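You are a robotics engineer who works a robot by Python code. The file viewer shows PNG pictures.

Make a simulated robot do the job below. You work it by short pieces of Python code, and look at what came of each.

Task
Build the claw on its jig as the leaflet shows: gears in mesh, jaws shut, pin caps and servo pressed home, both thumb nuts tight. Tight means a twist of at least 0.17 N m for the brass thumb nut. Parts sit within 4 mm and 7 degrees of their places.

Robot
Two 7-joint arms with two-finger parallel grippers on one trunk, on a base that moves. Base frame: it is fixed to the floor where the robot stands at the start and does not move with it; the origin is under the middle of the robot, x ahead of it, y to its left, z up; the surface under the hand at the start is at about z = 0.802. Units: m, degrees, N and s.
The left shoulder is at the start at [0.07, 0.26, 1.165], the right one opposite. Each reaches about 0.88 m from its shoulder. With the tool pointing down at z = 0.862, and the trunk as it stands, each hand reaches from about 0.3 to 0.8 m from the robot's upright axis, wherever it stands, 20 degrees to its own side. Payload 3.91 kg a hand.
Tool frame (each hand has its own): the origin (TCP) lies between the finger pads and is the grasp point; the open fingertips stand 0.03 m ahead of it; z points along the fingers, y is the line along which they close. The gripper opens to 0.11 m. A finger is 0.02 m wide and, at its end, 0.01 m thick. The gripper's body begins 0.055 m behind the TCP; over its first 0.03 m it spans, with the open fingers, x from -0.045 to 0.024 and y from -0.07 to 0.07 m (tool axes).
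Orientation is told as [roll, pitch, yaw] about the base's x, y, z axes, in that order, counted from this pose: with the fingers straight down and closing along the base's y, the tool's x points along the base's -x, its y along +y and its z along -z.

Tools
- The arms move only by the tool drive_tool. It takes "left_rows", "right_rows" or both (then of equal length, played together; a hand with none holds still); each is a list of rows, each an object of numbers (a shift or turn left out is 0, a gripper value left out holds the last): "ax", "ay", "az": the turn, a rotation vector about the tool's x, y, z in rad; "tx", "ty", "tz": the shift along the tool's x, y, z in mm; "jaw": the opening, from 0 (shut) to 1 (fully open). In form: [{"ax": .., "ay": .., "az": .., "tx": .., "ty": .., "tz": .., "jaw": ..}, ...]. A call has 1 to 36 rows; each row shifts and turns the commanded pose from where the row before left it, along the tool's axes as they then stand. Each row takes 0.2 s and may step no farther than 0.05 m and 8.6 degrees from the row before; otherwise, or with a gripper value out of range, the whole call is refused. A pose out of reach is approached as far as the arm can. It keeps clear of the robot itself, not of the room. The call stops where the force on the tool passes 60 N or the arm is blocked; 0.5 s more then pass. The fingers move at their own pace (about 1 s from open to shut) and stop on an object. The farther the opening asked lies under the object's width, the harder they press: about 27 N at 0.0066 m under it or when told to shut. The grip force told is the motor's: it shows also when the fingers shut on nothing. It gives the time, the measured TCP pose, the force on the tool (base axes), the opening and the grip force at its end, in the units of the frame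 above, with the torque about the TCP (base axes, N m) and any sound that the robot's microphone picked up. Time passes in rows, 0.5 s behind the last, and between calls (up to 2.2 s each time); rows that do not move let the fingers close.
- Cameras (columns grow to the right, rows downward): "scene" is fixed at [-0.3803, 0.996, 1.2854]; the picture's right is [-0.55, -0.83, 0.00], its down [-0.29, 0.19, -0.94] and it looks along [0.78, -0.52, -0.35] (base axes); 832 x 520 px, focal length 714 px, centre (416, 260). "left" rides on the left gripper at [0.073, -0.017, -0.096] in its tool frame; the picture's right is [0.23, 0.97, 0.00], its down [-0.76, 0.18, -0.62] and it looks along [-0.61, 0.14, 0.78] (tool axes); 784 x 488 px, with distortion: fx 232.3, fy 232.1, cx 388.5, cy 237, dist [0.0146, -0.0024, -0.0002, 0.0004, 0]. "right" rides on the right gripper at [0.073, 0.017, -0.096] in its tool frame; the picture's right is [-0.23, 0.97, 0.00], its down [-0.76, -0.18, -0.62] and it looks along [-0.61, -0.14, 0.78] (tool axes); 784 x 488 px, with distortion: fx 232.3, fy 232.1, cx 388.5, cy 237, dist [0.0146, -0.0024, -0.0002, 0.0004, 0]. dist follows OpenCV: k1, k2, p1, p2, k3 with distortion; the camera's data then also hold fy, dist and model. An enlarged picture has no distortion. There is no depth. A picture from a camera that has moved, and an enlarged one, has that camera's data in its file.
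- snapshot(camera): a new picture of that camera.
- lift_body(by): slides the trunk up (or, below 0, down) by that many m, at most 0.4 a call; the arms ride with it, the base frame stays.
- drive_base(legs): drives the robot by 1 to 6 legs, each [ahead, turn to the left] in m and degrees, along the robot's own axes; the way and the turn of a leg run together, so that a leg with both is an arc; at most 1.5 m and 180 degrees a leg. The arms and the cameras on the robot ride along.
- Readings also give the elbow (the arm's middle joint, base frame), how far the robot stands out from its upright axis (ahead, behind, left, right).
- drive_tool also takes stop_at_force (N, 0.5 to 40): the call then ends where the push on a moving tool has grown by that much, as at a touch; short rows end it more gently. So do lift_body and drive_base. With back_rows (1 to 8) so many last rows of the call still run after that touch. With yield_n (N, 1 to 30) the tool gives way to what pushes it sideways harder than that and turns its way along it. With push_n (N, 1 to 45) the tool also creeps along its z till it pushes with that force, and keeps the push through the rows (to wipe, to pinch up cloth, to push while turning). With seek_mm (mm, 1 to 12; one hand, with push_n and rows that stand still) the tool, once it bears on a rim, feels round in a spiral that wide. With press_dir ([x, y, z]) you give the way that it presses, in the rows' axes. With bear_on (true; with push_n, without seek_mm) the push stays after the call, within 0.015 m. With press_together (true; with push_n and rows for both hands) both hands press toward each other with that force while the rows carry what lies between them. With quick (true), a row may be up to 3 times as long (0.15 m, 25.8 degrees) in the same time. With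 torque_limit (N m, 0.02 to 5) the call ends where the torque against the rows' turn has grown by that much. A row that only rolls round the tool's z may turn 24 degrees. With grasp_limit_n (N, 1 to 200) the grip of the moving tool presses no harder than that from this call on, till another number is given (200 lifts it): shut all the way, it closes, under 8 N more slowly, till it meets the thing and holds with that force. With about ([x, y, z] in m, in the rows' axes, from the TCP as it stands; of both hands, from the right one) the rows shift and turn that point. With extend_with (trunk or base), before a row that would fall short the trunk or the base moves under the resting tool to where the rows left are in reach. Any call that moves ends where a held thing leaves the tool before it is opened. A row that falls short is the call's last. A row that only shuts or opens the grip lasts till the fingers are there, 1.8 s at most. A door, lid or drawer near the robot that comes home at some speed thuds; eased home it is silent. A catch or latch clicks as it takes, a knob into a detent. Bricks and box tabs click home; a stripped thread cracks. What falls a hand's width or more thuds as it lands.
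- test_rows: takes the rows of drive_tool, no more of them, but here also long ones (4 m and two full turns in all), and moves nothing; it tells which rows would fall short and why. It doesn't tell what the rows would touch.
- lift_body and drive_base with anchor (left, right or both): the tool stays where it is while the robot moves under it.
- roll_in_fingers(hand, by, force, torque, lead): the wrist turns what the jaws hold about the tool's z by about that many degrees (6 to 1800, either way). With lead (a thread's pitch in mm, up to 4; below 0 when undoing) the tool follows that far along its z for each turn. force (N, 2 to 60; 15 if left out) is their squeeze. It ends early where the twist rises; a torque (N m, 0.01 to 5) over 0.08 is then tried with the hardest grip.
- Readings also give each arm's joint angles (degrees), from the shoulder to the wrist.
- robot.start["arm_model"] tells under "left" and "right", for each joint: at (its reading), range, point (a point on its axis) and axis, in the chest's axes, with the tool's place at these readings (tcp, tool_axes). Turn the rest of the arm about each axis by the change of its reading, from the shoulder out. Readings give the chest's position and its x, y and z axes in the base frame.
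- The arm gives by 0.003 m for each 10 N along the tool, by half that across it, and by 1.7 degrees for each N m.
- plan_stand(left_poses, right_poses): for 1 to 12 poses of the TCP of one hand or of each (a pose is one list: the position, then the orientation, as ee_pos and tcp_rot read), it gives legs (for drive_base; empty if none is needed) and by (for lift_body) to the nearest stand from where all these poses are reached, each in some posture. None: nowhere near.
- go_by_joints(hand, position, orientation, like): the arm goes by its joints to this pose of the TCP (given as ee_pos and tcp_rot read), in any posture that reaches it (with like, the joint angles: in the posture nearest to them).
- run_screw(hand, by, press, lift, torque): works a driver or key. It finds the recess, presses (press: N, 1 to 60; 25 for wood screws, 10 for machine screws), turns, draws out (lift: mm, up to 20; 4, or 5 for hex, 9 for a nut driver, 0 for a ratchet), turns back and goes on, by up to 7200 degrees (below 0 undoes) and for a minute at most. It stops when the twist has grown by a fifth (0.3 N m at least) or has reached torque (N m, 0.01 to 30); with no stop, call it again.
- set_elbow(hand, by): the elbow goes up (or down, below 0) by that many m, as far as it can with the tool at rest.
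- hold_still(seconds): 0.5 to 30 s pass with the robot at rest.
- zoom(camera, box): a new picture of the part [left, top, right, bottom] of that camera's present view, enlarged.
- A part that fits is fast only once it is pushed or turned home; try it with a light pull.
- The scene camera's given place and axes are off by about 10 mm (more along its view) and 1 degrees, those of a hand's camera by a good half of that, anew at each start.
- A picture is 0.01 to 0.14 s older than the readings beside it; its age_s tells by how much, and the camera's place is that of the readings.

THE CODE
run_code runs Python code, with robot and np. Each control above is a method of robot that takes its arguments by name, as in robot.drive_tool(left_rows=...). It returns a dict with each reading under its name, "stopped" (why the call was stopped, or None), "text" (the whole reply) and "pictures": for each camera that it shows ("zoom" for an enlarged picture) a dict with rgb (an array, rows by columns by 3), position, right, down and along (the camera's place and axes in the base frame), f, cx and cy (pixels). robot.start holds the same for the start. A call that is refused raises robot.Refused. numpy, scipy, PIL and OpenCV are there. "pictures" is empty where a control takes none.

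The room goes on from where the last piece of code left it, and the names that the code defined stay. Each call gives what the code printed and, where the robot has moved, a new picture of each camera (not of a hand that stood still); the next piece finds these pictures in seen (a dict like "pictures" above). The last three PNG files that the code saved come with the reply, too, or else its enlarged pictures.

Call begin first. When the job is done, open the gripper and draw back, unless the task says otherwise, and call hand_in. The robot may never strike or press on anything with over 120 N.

Request:
begin()

```text
The code runs in /workdir/runs/start0.
clock: 0.0
left_ee_pos: [0.4081, 0.42, 1.1475]
left_tcp_rot: [0.0, 0.0, -0.1]
left_wrist_force: [-0.4, 0.4, 0.3]
left_torque: [-0.03, -0.02, -0.01]
left_width: 0.1102
left_finger_force: 0.1
left_joint angles: [-13.0, 140.3, 20.4, 116.0, -63.9, 42.5, 141.7]
left_elbow: [0.166, 0.4966, 1.4486]
right_ee_pos: [0.4559, -0.0297, 1.1494]
right_tcp_rot: [0.0, 0.0, 0.0]
right_wrist_force: [0.2, 0.1, 0.0]
right_torque: [-0.02, 0.01, 0.01]
right_width: 0.1099
right_finger_force: 0.0
right_joint angles: [140.5, 2.8, -114.6, 98.8, -59.8, 46.6, -172.5]
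right_elbow: [0.3207, -0.2498, 1.4478]
trunk travel left (down, up): [-0.675, 0.265]
robot x, y, heading: [0.0001, 0.0024, -0.0]
stands out: [0.503, 0.284, 0.576, 0.33]
chest position: [0.0003, -0.0003, 1.1641]
chest axes: [[1.0, 0.0, -0.0001], [0.0, 1.0, -0.0002], [0.0001, 0.0002, 1.0]]
at 0 s; pictures: scene, right, left
```

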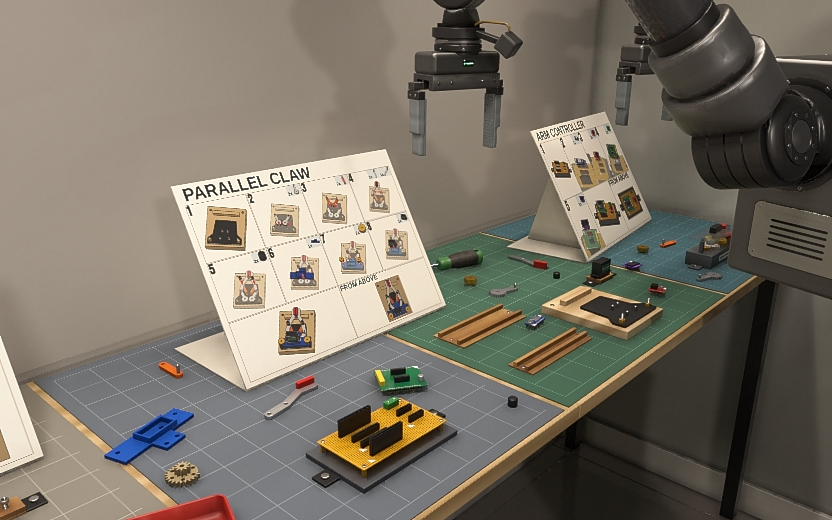

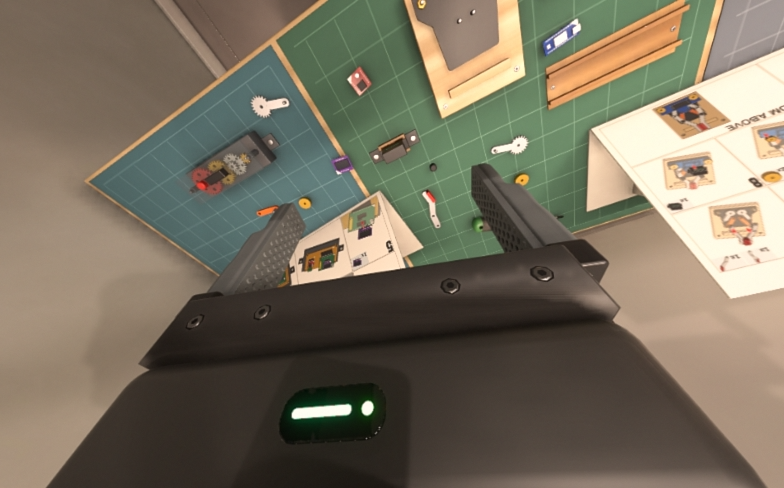

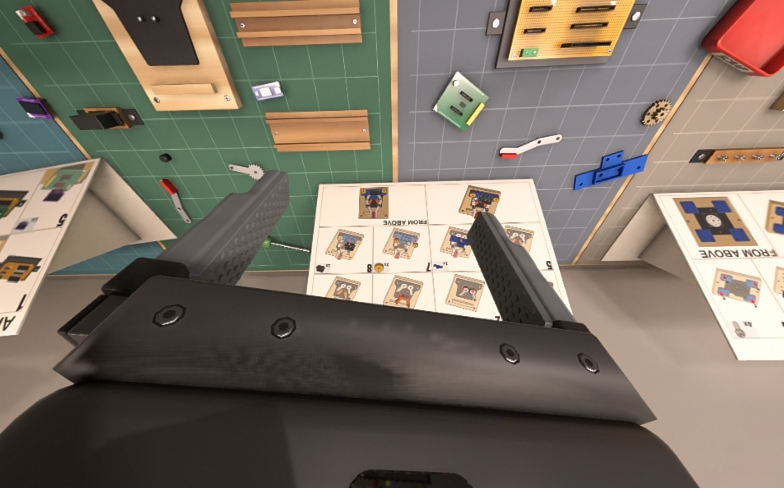

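```python
print(robot.start.keys())
import PIL.Image as I
def save(p,name):
    I.fromarray(p['rgb'].astype(np.uint8)).save(name)
r=robot.zoom(camera='scene',box=[165,140,455,390]); save(r['pictures']['zoom'],'a.png')
print(r['text'])
print({k:v for k,v in r['pictures']['zoom'].items() if k!='rgb'}, r['pictures']['zoom']['rgb'].shape)
print({k:v for k,v in robot.start['pictures']['left'].items() if k!='rgb'})
print(robot.start['arm_model'])
```

```text
dict_keys(['stopped', 'text', 'clock', 'left_ee_pos', 'left_tcp_rot', 'left_wrist_force', 'left_torque', 'left_width', 'left_finger_force', 'left_joint angles', 'left_elbow', 'right_ee_pos', 'right_tcp_rot', 'right_wrist_force', 'right_torque', 'right_width', 'right_finger_force', 'right_joint angles', 'right_elbow', 'trunk travel left (down, up)', 'robot x, y, heading', 'stands out', 'chest position', 'chest axes', 'pictures', 'arm_model'])
2.08 times; it has an f, cx and cy of its own
{'position': array([-0.3803,  0.996 ,  1.2854]), 'right': array([-0.5519, -0.8339,  0.    ]), 'down': array([-0.293 ,  0.1939, -0.9362]), 'along': array([ 0.7807, -0.5167, -0.3514]), 'f': 1485.8, 'cx': 636.5, 'cy': 249.6, 'age_s': 0.015} (520, 832, 3)
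{'position': array([0.3363, 0.4027, 1.2429]), 'right': array([-2.265e-01,  9.740e-01, -5.000e-04]), 'down': array([0.7619, 0.1775, 0.6229]), 'along': array([ 0.6068,  0.1407, -0.7823]), 'f': 232.3, 'cx': 388.5, 'cy': 237.0, 'fy': 232.1, 'dist': array([ 0.0146, -0.0024, -0.0002,  0.0004,  0.    ]), 'model': 'radial', 'age_s': 0.037}
{'left': {'at': [-13.04, 140.29, 20.37, 115.99, -63.93, 42.51, 141.69], 'range': [[-66.0, 170.0], [-23.0, 147.0], [-147.0, 147.0], [2.0, 144.0], [-84.0, 84.0], [-115.0, 115.0], [-172.0, 172.0]], 'point': [[0.0698, 0.1876, 0.0001], [0.0698, 0.2599, 0.0001], [0.0895, 0.3325, 0.0852], [0.1654, 0.4934, 0.2839], [0.3666, 0.3867, 0.2297], [0.4078, 0.4192, 0.1726], [0.4078, 0.4192, 0.1176]], 'axis': [[0.0, -1.0, -0.0002], [0.9742, 0.0, -0.2255], [-0.1735, -0.6388, -0.7495], [0.204, 0.7213, -0.6619], [-0.5782, -0.4568, -0.676], [-0.6199, 0.7847, 0.0], [-0.0004, -0.0003, 1.0]], 'slides': [False, False, False, False, False, False, False], 'tcp': [0.4078, 0.4192, -0.0174], 'tool_axes': [[-1.0, -0.0001, -0.0004], [-0.0001, 1.0, 0.0003], [0.0004, 0.0003, -1.0]]}, 'right': {'at': [140.51, 2.8, -114.57, 98.76, -59.85, 46.61, -172.46], 'range': [[-66.0, 170.0], [-23.0, 147.0], [-147.0, 147.0], [2.0, 144.0], [-84.0, 84.0], [-115.0, 115.0], [-172.0, 172.0]], 'point': [[0.0698, -0.188, 0.0], [0.0698, -0.2604, 0.0], [0.1419, -0.2659, 0.0876], [0.321, -0.2507, 0.2846], [0.3997, -0.0378, 0.2271], [0.4556, -0.0304, 0.1739], [0.4556, -0.0304, 0.1189]], 'axis': [[0.0, -1.0, -0.0002], [0.7718, 0.0001, -0.6358], [0.6351, -0.0489, 0.7709], [-0.689, 0.4153, 0.594], [0.6808, 0.09, 0.7269], [-0.1313, 0.9913, 0.0002], [0.0003, 0.0003, -1.0]], 'slides': [False, False, False, False, False, False, False], 'tcp': [0.4556, -0.0304, -0.0161], 'tool_axes': [[-1.0, -0.0001, -0.0003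], [-0.0001, 1.0, 0.0003], [0.0003, 0.0003, -1.0]]}}
at 0 s; pictures: a.png
```

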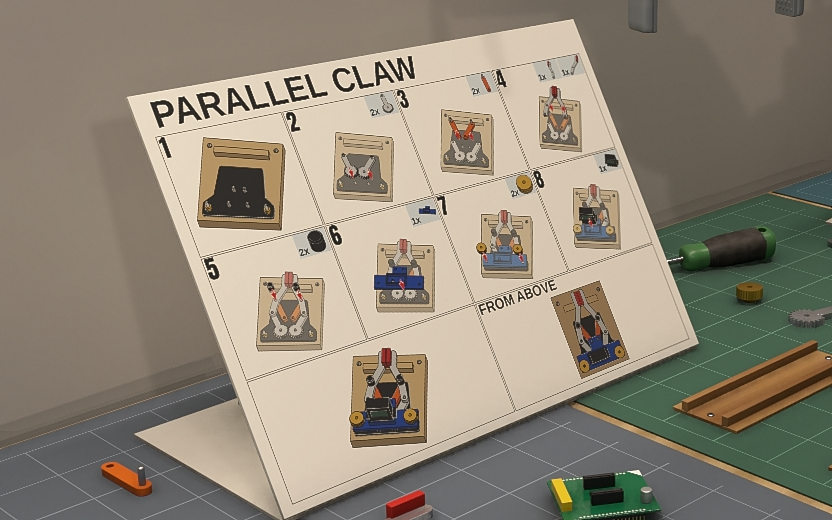

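```python
def z(cam,box,name=None):
    r=robot.zoom(camera=cam,box=[int(v) for v in box]); p=r['pictures']['zoom']
    if name: save(p,name)
    return p
z('scene',[180,185,320,272],'a.png')
z('scene',[285,165,425,252],'b.png')
z('scene',[200,240,340,327],'c.png')
```

```text
at 0 s; pictures: a.png, b.png, c.png
```

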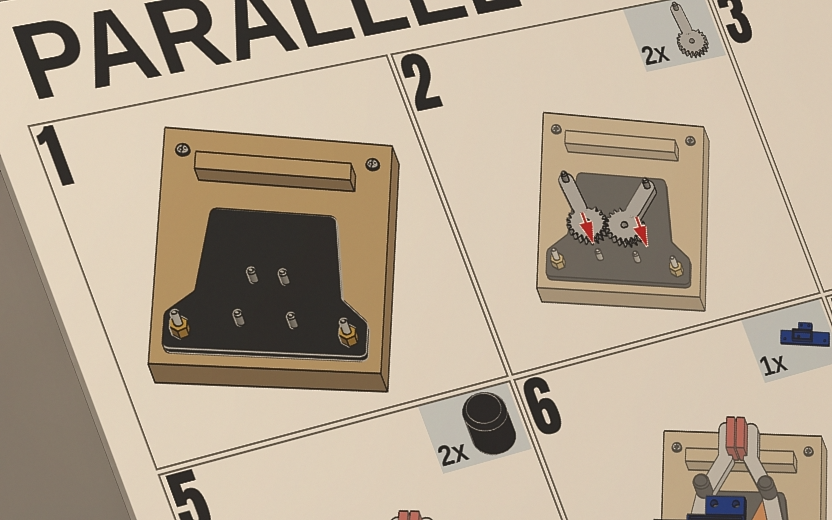

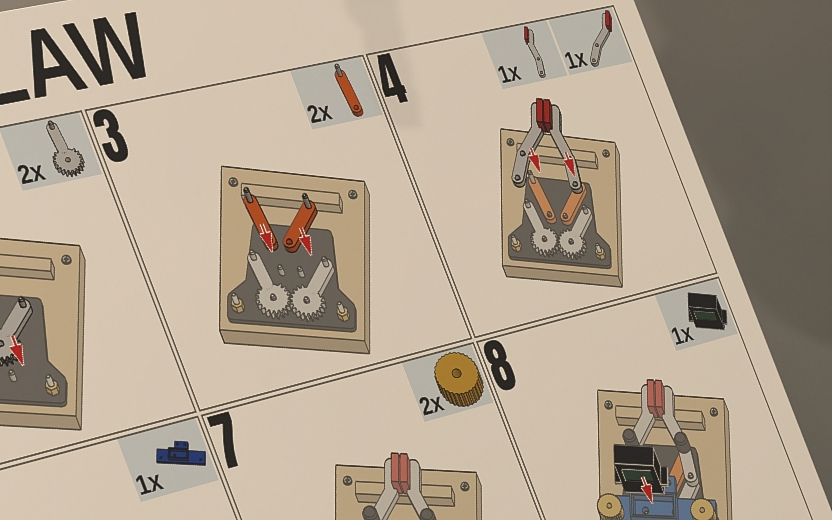

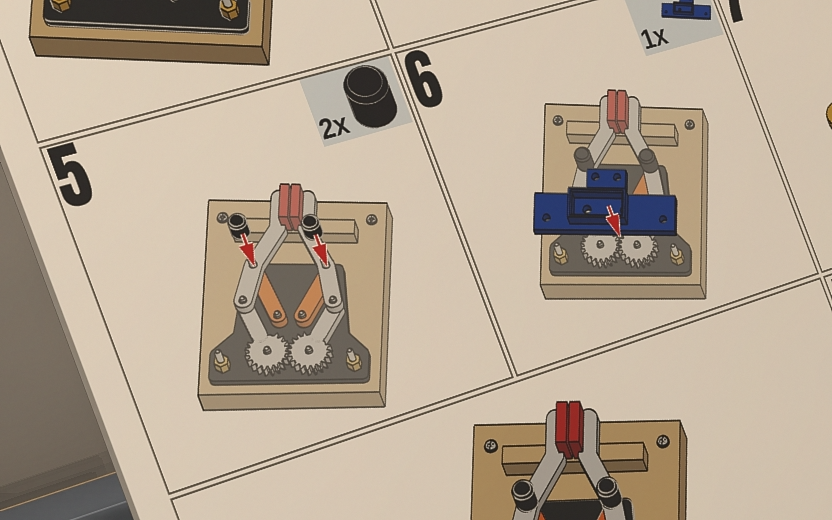

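```python
z('scene',[300,205,440,292],'a.png')
z('scene',[230,285,370,372],'b.png')
z('scene',[320,255,460,342],'c.png')
```

```text
at 0 s; pictures: a.png, b.png, c.png
```

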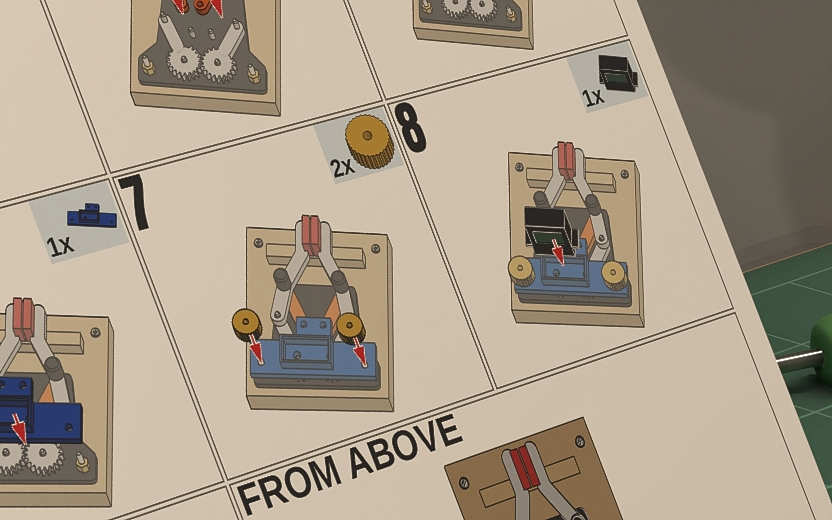

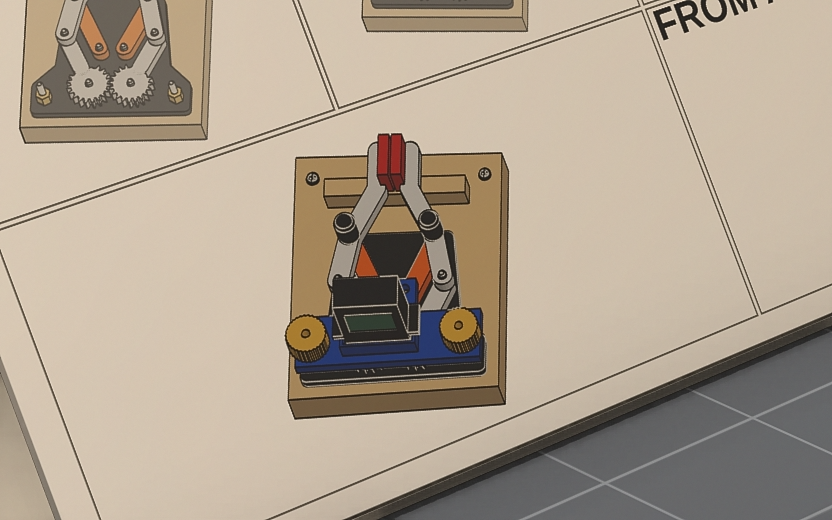

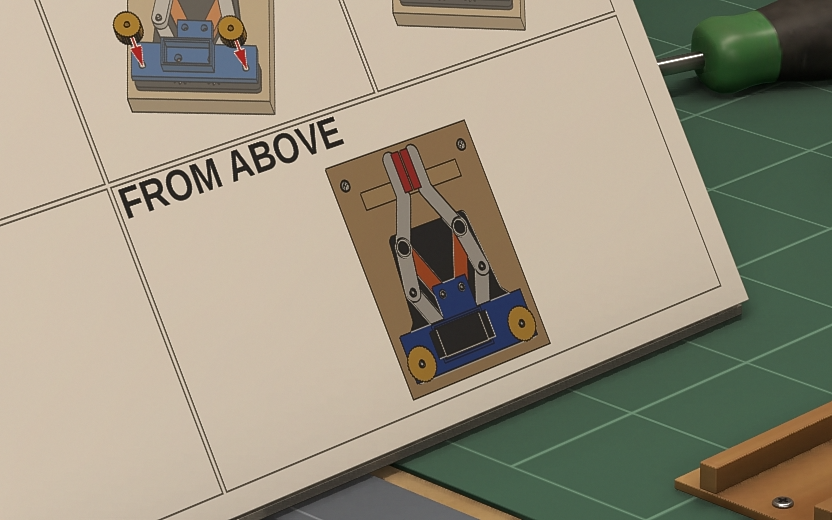

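```python
z('scene',[520,250,690,356],'a.png')
z('scene',[600,200,770,306],'b.png')
z('scene',[420,235,590,341],'c.png')
```

```text
at 0 s; pictures: a.png, b.png, c.png
```

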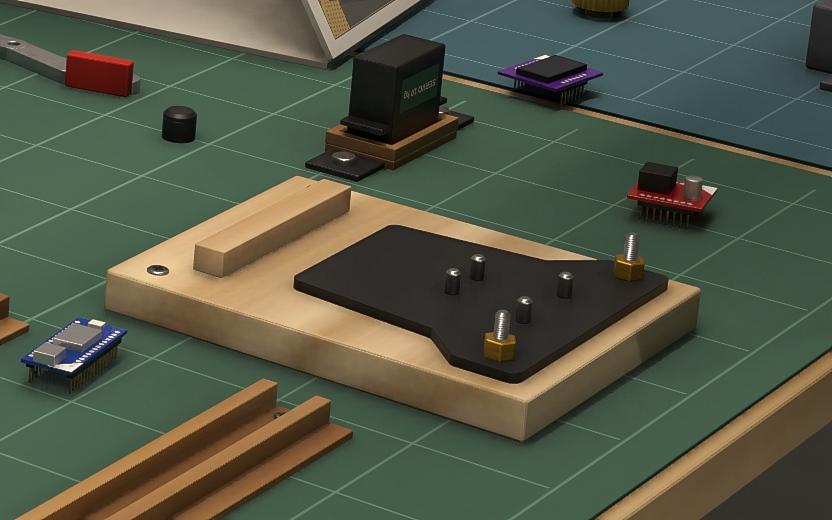

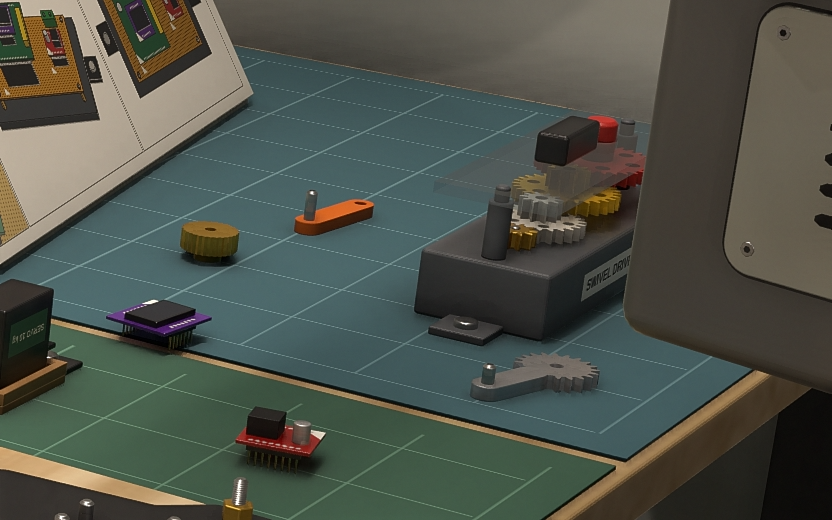

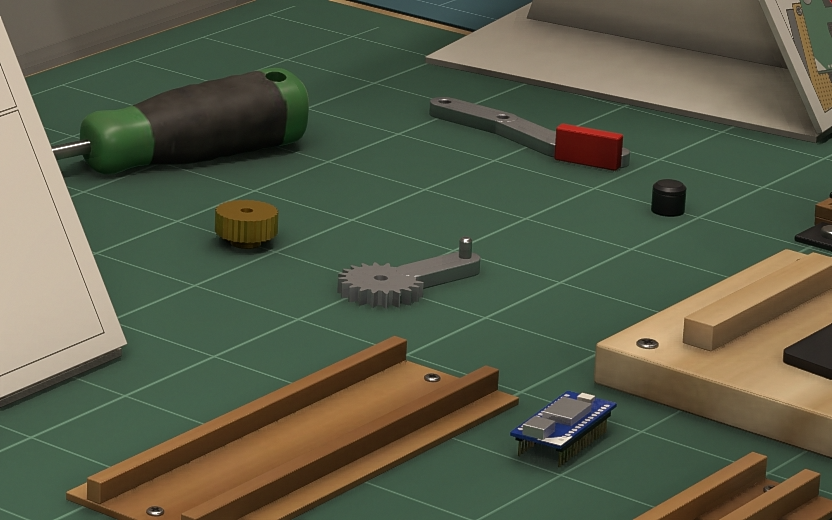

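```python
z('scene',[90,345,340,501],'a.png')
z('scene',[300,345,550,501],'b.png')
z('right',[180,0,600,262],'c.png')
```

```text
at 0 s; pictures: a.png, b.png, c.png
```

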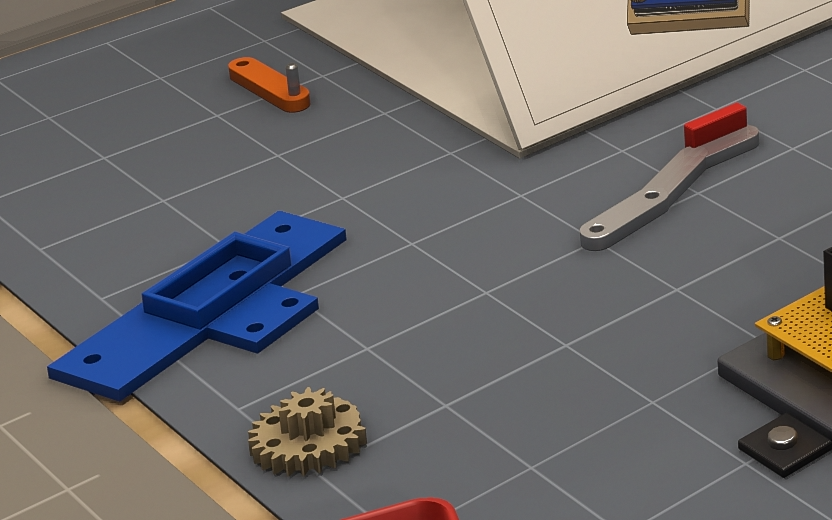

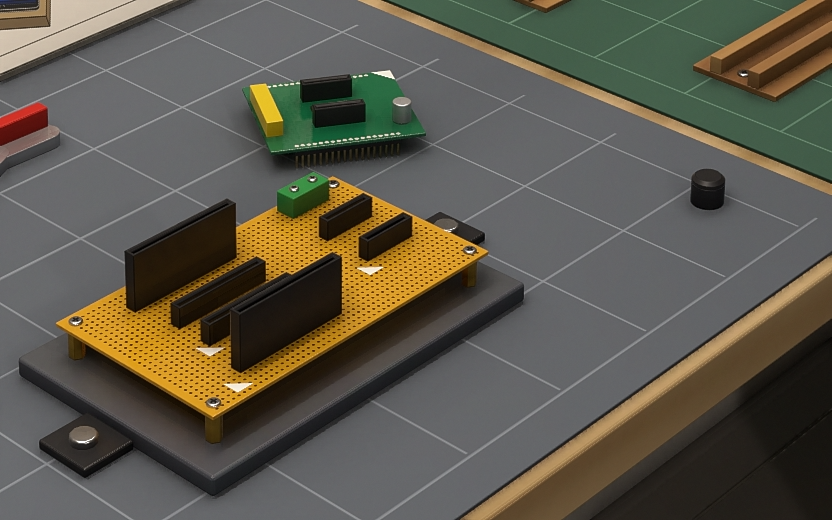

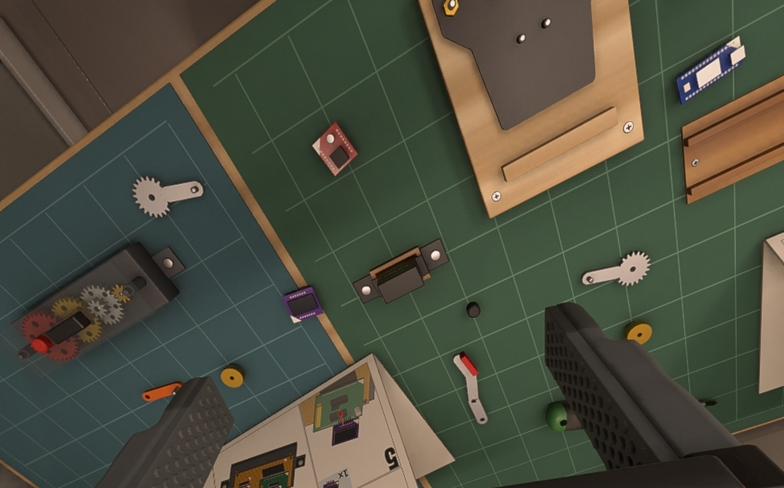

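```python
import cv2, time, pickle
from scipy.spatial.transform import Rotation as Rot
from PIL import ImageDraw
np.set_printoptions(precision=4,suppress=True,linewidth=160)
R0=np.diag([-1.,1,-1])
def Rm(rpy): return Rot.from_euler('xyz',rpy,degrees=True).as_matrix()@R0
def rpy_of(R): return Rot.from_matrix(R@R0.T).as_euler('xyz',degrees=True)
def camR(p): return np.array([p['right'],p['down'],p['along']],float)
def proj(p,X):
    X=np.asarray(X,float); c=(X-np.asarray(p['position']))@camR(p).T
    x=c[...,0]/c[...,2]; y=c[...,1]/c[...,2]
    if 'dist' in p and p['dist'] is not None:
        k1,k2,p1,p2,k3=p['dist']; r2=x*x+y*y; d=1+k1*r2+k2*r2*r2+k3*r2**3
        x,y=x*d+2*p1*x*y+p2*(r2+2*x*x), y*d+p1*(r2+2*y*y)+2*p2*x*y
    u=p['f']*x+p['cx']; v=p.get('fy',p['f'])*y+p['cy']
    bad=c[...,2]<=0
    return np.stack([np.where(bad,-1e4,u),np.where(bad,-1e4,v)],-1)
def ray(p,u,v):
    x=(u-p['cx'])/p['f']; y=(v-p['cy'])/p.get('fy',p['f'])
    if 'dist' in p and p['dist'] is not None:
        q=cv2.undistortPoints(np.array([[[x,y]]],float),np.eye(3),np.array(p['dist'],float))[0,0]; x,y=q
    d=np.array([x,y,1.])@camR(p); return d/np.linalg.norm(d)
def bp(p,u,v,zz):
    d=ray(p,u,v); o=np.asarray(p['position']); return o+d*(zz-o[2])/d[2]
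def ortho(p,cx,cy,w,h,zz,res,name=None,grid=0.05):
    # picture: up=+x, left=+y ; w along y, h along x
    W=int(w/res);H=int(h/res)
    ys=cy+(W/2-np.arange(W))*res; xs=cx+(H/2-np.arange(H))*res
    X=np.stack([np.repeat(xs[:,None],W,1),np.repeat(ys[None],H,0),np.full((H,W),zz)],-1)
    uv=proj(p,X).astype(np.float32)
    im=cv2.remap(p['rgb'].astype(np.uint8),uv[...,0],uv[...,1],cv2.INTER_CUBIC)
    if grid:
        im=im.copy()
        for gx in np.arange(np.ceil(xs[-1]/grid),np.floor(xs[0]/grid)+1)*grid:
            r=int(round(H/2-(gx-cx)/res)); cv2.line(im,(0,r),(12,r),(255,255,0),1); cv2.putText(im,'%.3f'%gx,(14,r+4),0,0.4,(255,255,0),1)
            for gy in np.arange(np.ceil(ys[-1]/grid),np.floor(ys[0]/grid)+1)*grid:
                c=int(round(W/2-(gy-cy)/res)); cv2.drawMarker(im,(c,r),(255,255,0),0,5,1)
        for gy in np.arange(np.ceil(ys[-1]/grid),np.floor(ys[0]/grid)+1)*grid:
            c=int(round(W/2-(gy-cy)/res)); cv2.line(im,(c,0),(c,12),(255,255,0),1); cv2.putText(im,'%.3f'%gy,(c-20,24),0,0.4,(255,255,0),1)
    if name: I.fromarray(im).save(name)
    return im
P0=robot.start['pictures']
ortho(P0['right'],0.55,0.0,1.1,0.6,0.805,0.001,'a.png',0.1)
ortho(P0['left'],0.55,0.5,1.1,0.6,0.805,0.001,'b.png',0.1)
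ortho(P0['scene'],0.55,0.25,1.4,0.7,0.805,0.001,'c.png',0.1)
```

```text
at 0 s; pictures: a.png, b.png, c.png
```

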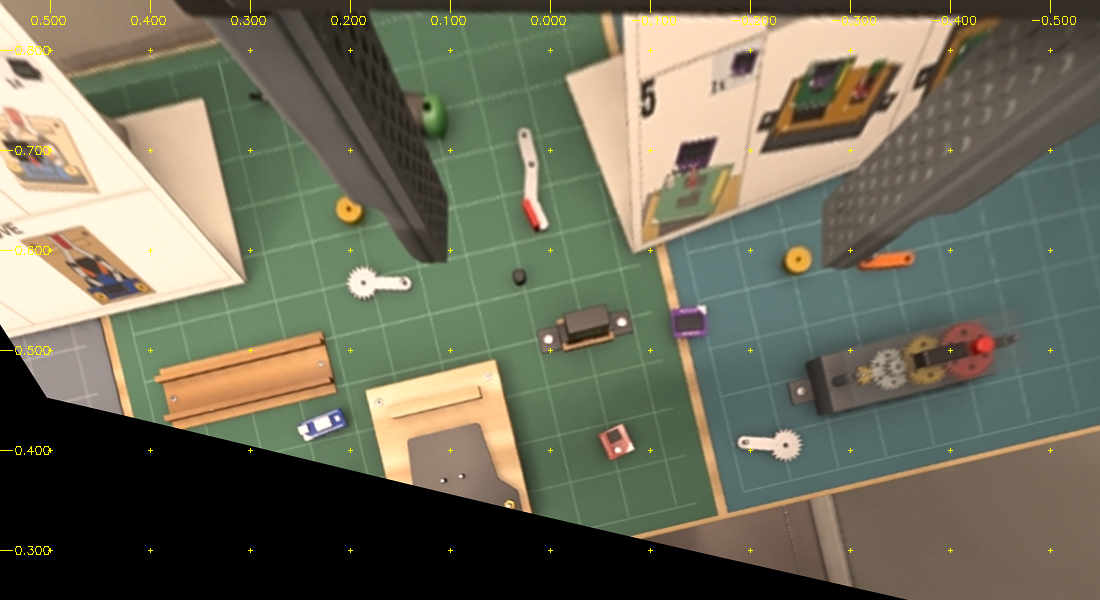

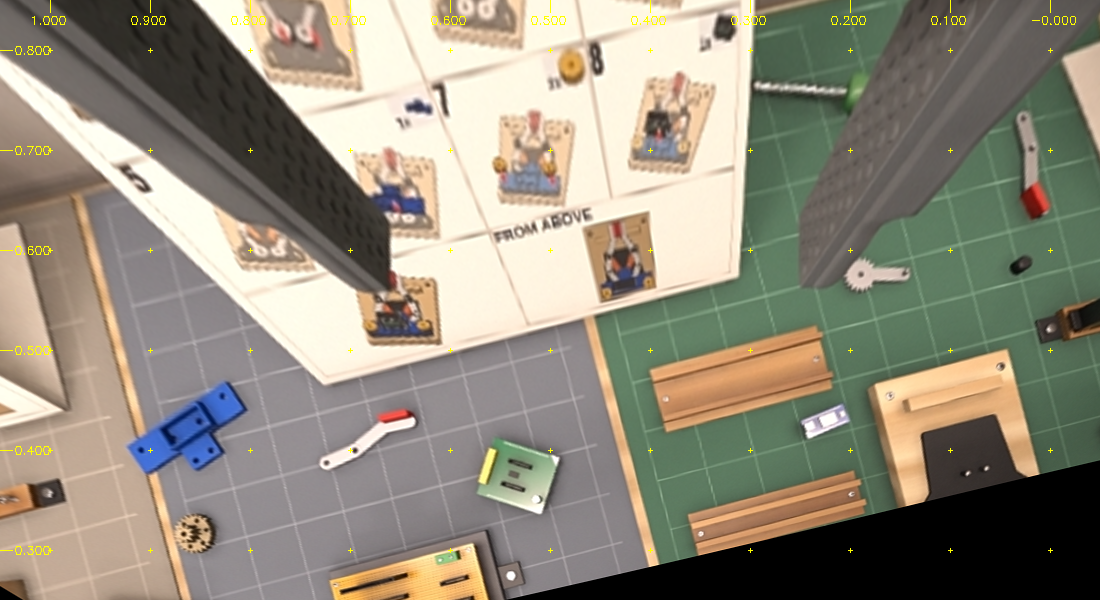

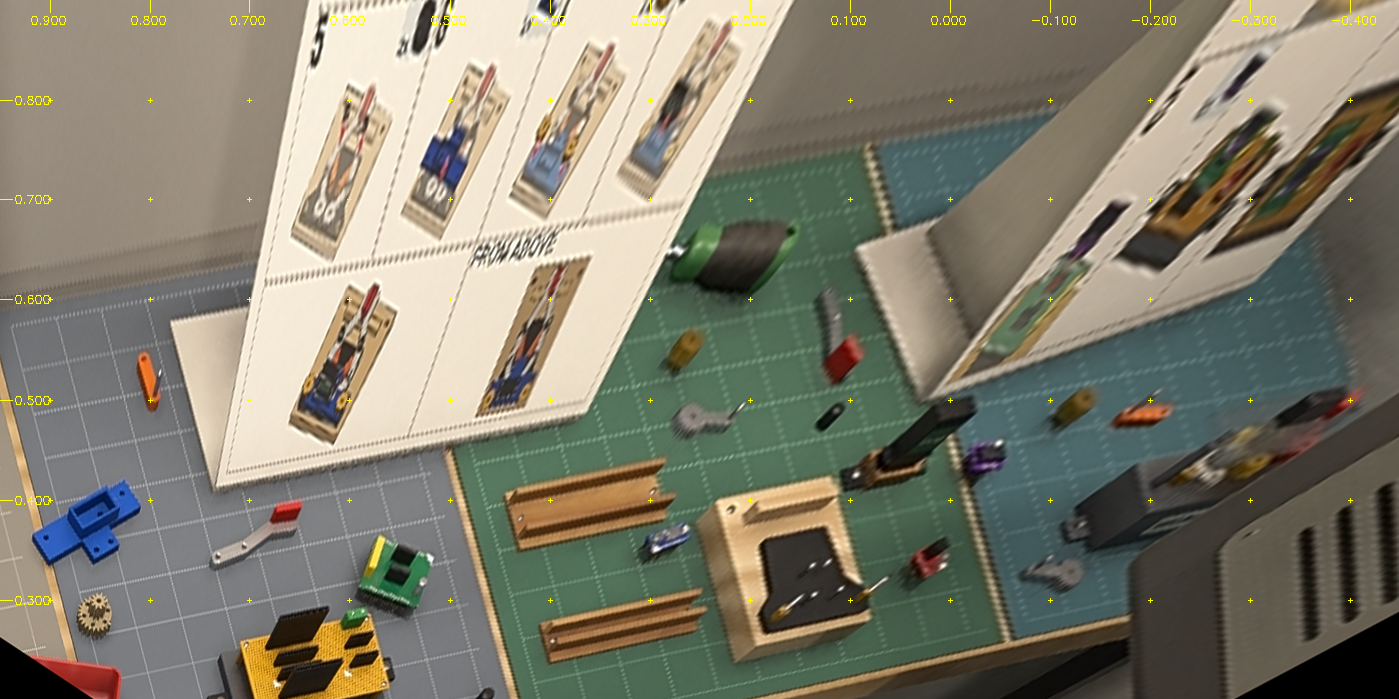

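```python
S={'last':robot.start}
def upd(r):
    if 'left_ee_pos' in r: S['last']=r
    return r
def pose(h,r=None):
    r=r or S['last']; return np.array(r[h+'_ee_pos'],float),Rm(r[h+'_tcp_rot'])
def brief(r,h):
    print(h,'t=%.1f'%r['clock'],'pos',np.array(r[h+'_ee_pos']),'rot',np.array(r[h+'_tcp_rot']),'F',np.array(r[h+'_wrist_force']),'T',np.array(r[h+'_torque']),'w',r[h+'_width'],'g',r[h+'_finger_force'],'stop',r['stopped'])
def mkrows(p0,Ra,p1,Rb,step=0.03,astep=7.0,jaw=None,n=None):
    rv=Rot.from_matrix(Ra.T@Rb).as_rotvec(); d=np.asarray(p1,float)-p0
    if n is None: n=max(1,int(np.ceil(np.linalg.norm(d)/step)),int(np.ceil(np.degrees(np.linalg.norm(rv))/astep)))
    rows=[];R=Ra.copy()
    for i in range(n):
        t=R.T@d/n*1000; a=rv/n
        row=dict(tx=float(t[0]),ty=float(t[1]),tz=float(t[2]),ax=float(a[0]),ay=float(a[1]),az=float(a[2]))
        if jaw is not None: row['jaw']=float(jaw)
        rows.append(row); R=R@Rot.from_rotvec(a).as_matrix()
    return rows
def drive(h,rows,quiet=False,**kw):
    r=upd(robot.drive_tool(**{h+'_rows':rows},**kw))
    if not quiet: brief(r,h)
    return r
def goto(h,p1,rpy=None,R=None,step=0.03,astep=7.0,jaw=None,quiet=False,**kw):
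    p0,Ra=pose(h)
    Rb=R if R is not None else (Rm(rpy) if rpy is not None else Ra)
    if p1 is None: p1=p0
    rows=mkrows(p0,Ra,p1,Rb,step,astep,jaw)
    while rows:
        r=drive(h,rows[:36],quiet=True,**kw); rows=rows[36:]
        if r['stopped']: break
    if not quiet or r['stopped']: brief(r,h)
    return r
def test(h,p1,rpy):
    p0,Ra=pose(h); rows=mkrows(p0,Ra,p1,Rm(rpy),0.05,8.5)
    r=robot.test_rows(**{h+'_rows':rows[:36]}); print(r['text'])
test('right',[0.40,0.09,0.95],[0,0,13])
r=goto('right',[0.40,0.07,0.97],[0,0,13])
print(r['text']); print(r['right_ee_pos'],r['right_tcp_rot'],r['pictures'].keys())
```

```text
every row is in reach
right t=2.2 pos [0.4005 0.0694 0.9671] rot [-0.1 -0.2 12.8] F [ 0.1  0.  -0.4] T [ 0.   -0.01 -0.01] w 0.1099 g 0.1 stop None
clock: 2.2
left_ee_pos: [0.4082, 0.42, 1.1474]
left_tcp_rot: [0.0, 0.0, -0.1]
left_wrist_force: [0.1, 0.1, 0.2]
left_torque: [0.02, 0.02, -0.02]
left_width: 0.1102
left_finger_force: 0.1
left_joint angles: [-13.1, 140.3, 20.3, 116.0, -63.9, 42.5, 141.7]
left_elbow: [0.166, 0.4966, 1.4486]
right_ee_pos: [0.4005, 0.0694, 0.9671]
right_tcp_rot: [-0.1, -0.2, 12.8]
right_wrist_force: [0.1, 0.0, -0.4]
right_torque: [0.0, -0.01, -0.01]
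right_width: 0.1099
right_finger_force: 0.1
right_joint angles: [122.4, -13.2, -114.1, 103.6, -52.0, 23.3, -164.8]
right_elbow: [0.381, -0.1443, 1.3482]
right joints allow a turn about the tool's z of: [340.0, -10.0]
trunk travel left (down, up): [-0.675, 0.265]
robot x, y, heading: [0.0001, 0.0024, -0.0]
stands out: [0.462, 0.284, 0.576, 0.328]
chest position: [0.0001, -0.0004, 1.1641]
chest axes: [[1.0, 0.0, 0.0], [0.0, 1.0, 0.0], [0.0, 0.0, 1.0]]
[0.4005, 0.0694, 0.9671] [-0.1, -0.2, 12.8] dict_keys([])
at 2 s; pictures: scene, right
```

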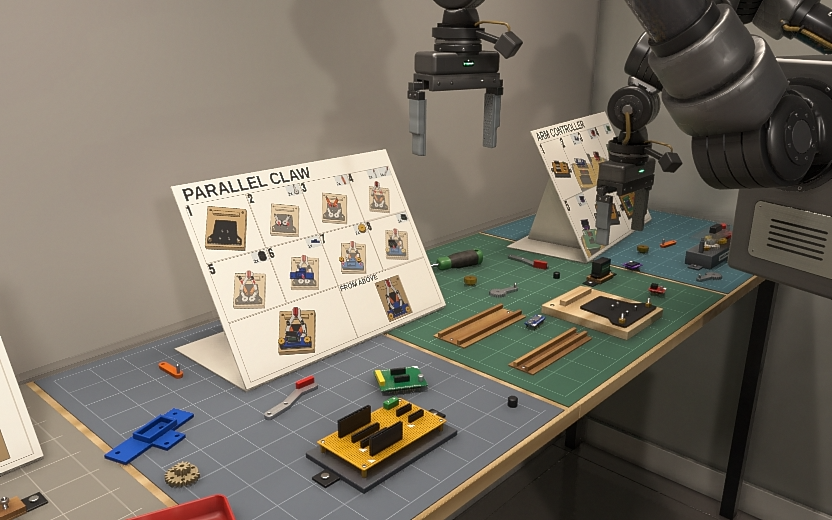

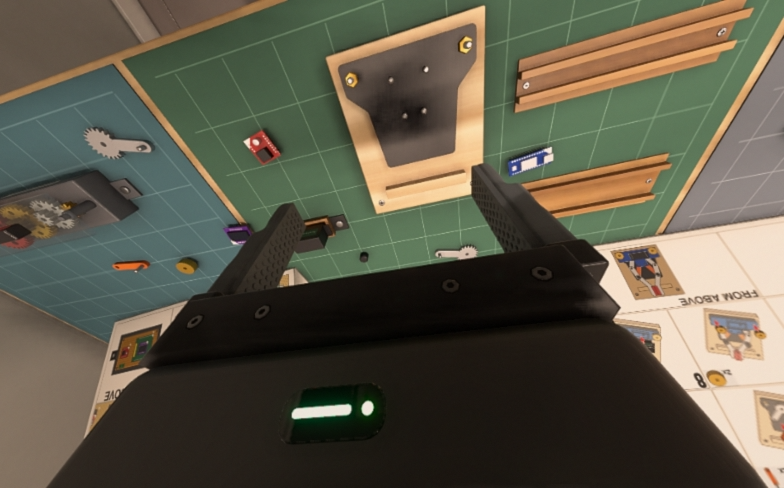

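```python
def snap(h):
    r=robot.snapshot(camera=h); p=r['pictures'][h]; return p
r=robot.snapshot(camera='right'); print(r.keys()); print(r['text'])
CAL={'right':[],'left':[]}
def calview(h,pos,rpy):
    r=goto(h,pos,rpy,quiet=True)
    r=upd(robot.hold_still(seconds=0.5))
    p=snap(h); p['tool']=pose(h); CAL[h].append(p); brief(r,h)
    return p
for pos,rpy in [([0.42,0.07,0.95],[0,0,13]),([0.45,0.04,0.92],[0,20,0]),([0.42,0.03,0.93],[15,0,-30]),([0.42,0.03,0.94],[0,0,-60])]:
    calview('right',pos,rpy)
def sheet(ps,name,cols=2,sc=1.0):
    ims=[p['rgb'].astype(np.uint8) if isinstance(p,dict) else p for p in ps]
    if sc!=1: ims=[cv2.resize(i,None,fx=sc,fy=sc,interpolation=cv2.INTER_AREA) for i in ims]
    h=max(i.shape[0] for i in ims); w=max(i.shape[1] for i in ims)
    rows=(len(ims)+cols-1)//cols
    out=np.zeros((rows*h,cols*w,3),np.uint8)
    for k,i in enumerate(ims): out[(k//cols)*h:(k//cols)*h+i.shape[0],(k%cols)*w:(k%cols)*w+i.shape[1]]=i
    I.fromarray(out).save(name)
sheet(CAL['right'],'a.png')
```

```text
dict_keys(['stopped', 'text', 'taken', 'pictures'])
taken
right t=3.6 pos [0.4197 0.0706 0.9513] rot [ 0.   0.4 13.2] F [0.  0.4 0.3] T [ 0.01 -0.03 -0.02] w 0.1099 g 0.0 stop None
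right t=5.4 pos [0.4502 0.0415 0.9191] rot [ 0.2 19.6  0.1] F [0.4 0.1 0.2] T [-0.04  0.    0.02] w 0.1099 g 0.0 stop None
right t=7.7 pos [0.4201 0.0281 0.9322] rot [ 14.7   0.1 -29.9] F [0.2 0.4 0.6] T [0.   0.03 0.01] w 0.1099 g 0.1 stop None
right t=9.5 pos [0.4198 0.029  0.9396] rot [  0.    0.1 -60. ] F [-0.5  0.2  0.9] T [-0.01  0.    0.02] w 0.1099 g 0.1 stop None
at 10 s; pictures: scene, right, a.png
```

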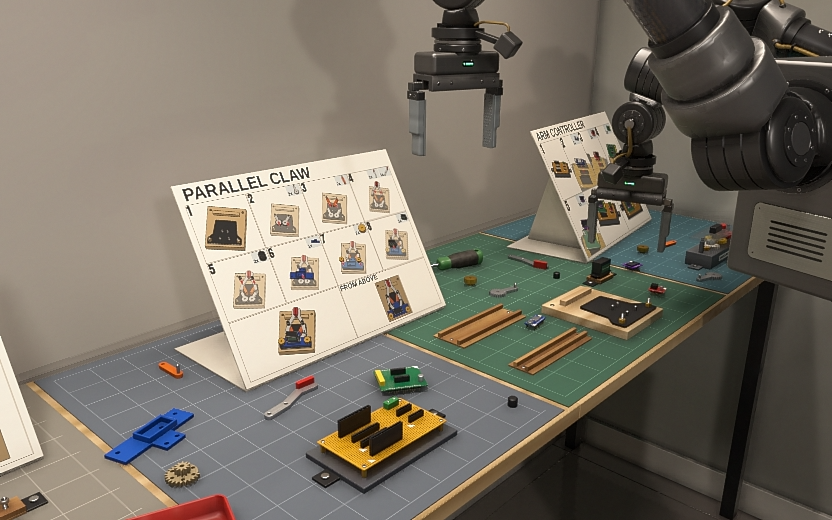

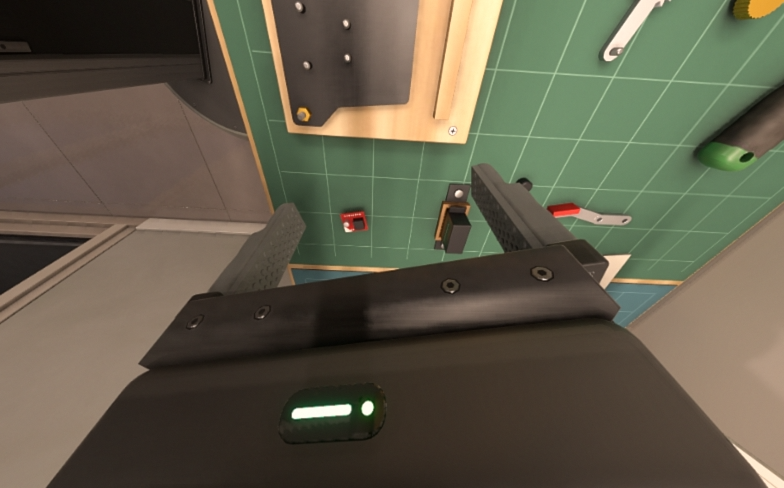

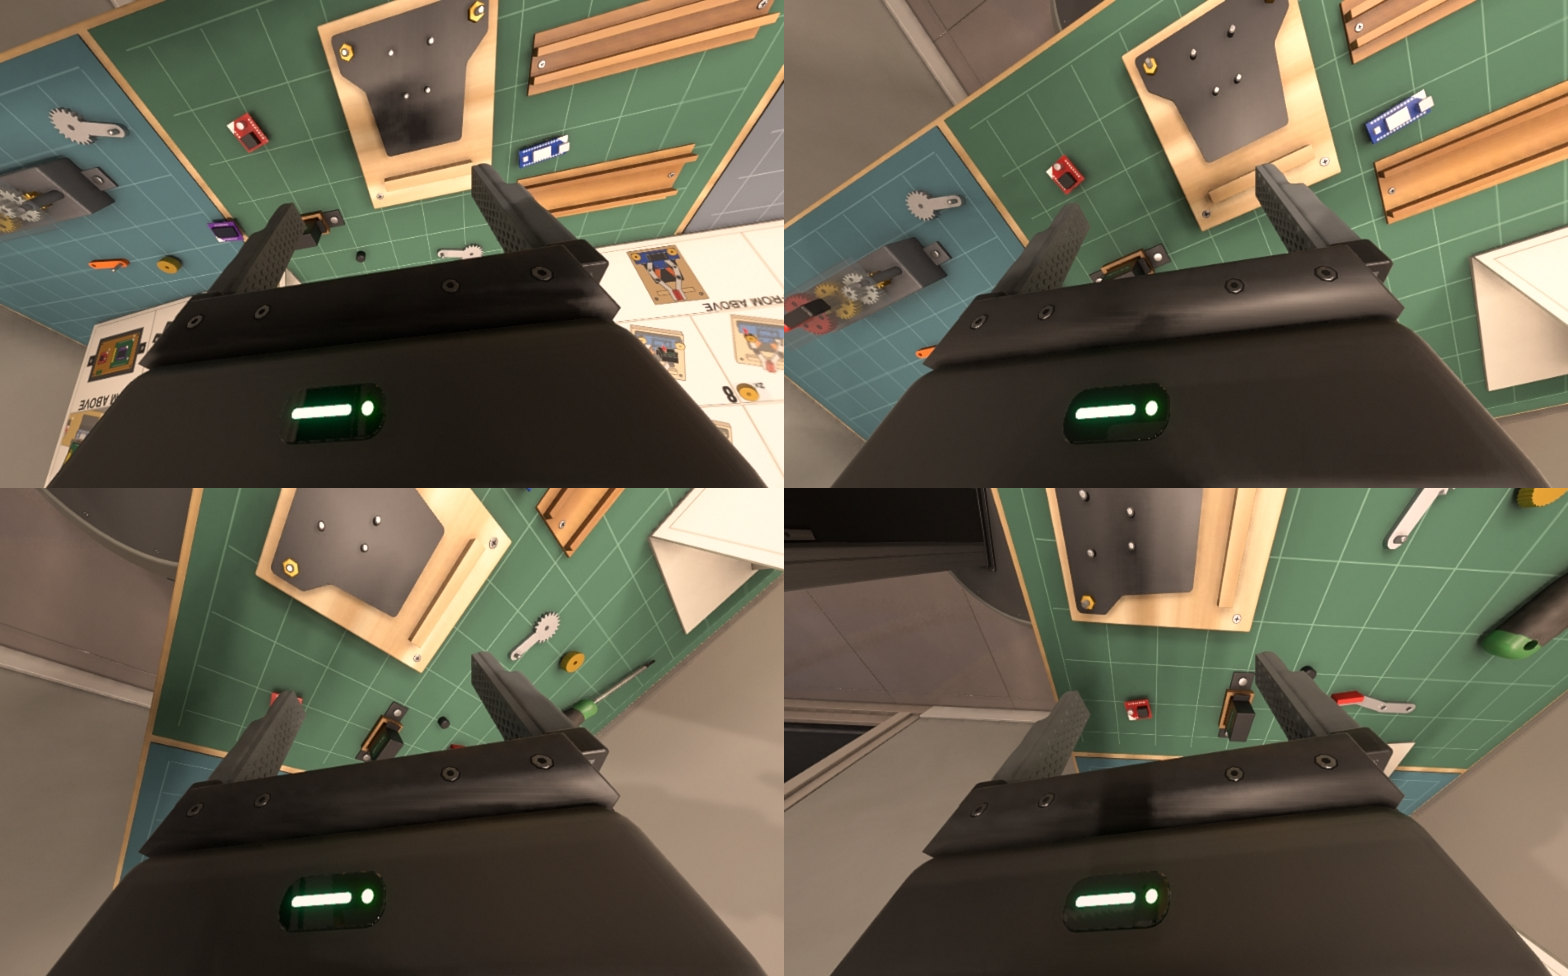

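```python
for pos,rpy in [([0.46,0.02,0.93],[0,0,-95]),([0.46,0.05,0.94],[-15,0,-130]),([0.46,0.07,0.93],[0,0,-170]),([0.44,0.07,0.95],[0,-20,-165]),([0.47,0.0,0.91],[15,0,-100]),([0.50,0.04,0.92],[0,10,-45]),([0.53,0.08,0.93],[0,15,0]),([0.52,0.08,0.90],[-12,0,10])]:
    calview('right',pos,rpy)
sheet(CAL['right'][4:],'a.png',3,0.7)
```

```text
right t=11.7 pos [0.46   0.021  0.9297] rot [  0.1   0.  -95. ] F [0.8 0.4 0.3] T [ 0.02  0.02 -0.02] w 0.1099 g 0.0 stop None
right t=14.0 pos [0.4605 0.0508 0.94  ] rot [ -15.1    0.1 -130.3] F [ 1.   0.1 -0.1] T [-0.01  0.   -0.01] w 0.1099 g 0.0 stop None
right t=16.4 pos [0.4592 0.0695 0.9307] rot [  -0.1    0.1 -169.9] F [ 0.3 -0.8  0.5] T [0.01 0.02 0.01] w 0.1099 g 0.1 stop None
right t=18.0 pos [0.4405 0.0709 0.9507] rot [   0.1  -20.1 -165. ] F [ 0.   1.1 -0.2] T [0.03 0.03 0.04] w 0.1099 g 0.0 stop None
right t=21.2 pos [0.4689 0.0003 0.909 ] rot [ 14.8   0.  -99.8] F [ 0.1 -0.1  0.1] T [0.01 0.01 0.02] w 0.1099 g 0.0 stop None
right t=24.2 pos [0.4996 0.0379 0.919 ] rot [  0.   10.  -45.4] F [-0.9  0.2 -0.4] T [0.02 0.01 0.01] w 0.1099 g 0.1 stop None
right t=26.5 pos [0.5295 0.0787 0.9297] rot [-0.2 14.7 -2.5] F [0.4 0.1 0.3] T [-0.01 -0.02  0.02] w 0.1099 g 0.1 stop None
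right t=27.3 pos [0.5295 0.0786 0.9298] rot [-0.2 14.7 -2.5] F [ 0.   0.4 -0.1] T [0.02 0.   0.01] w 0.1099 g 0.1 stop None
at 27 s; pictures: scene, right, a.png
```

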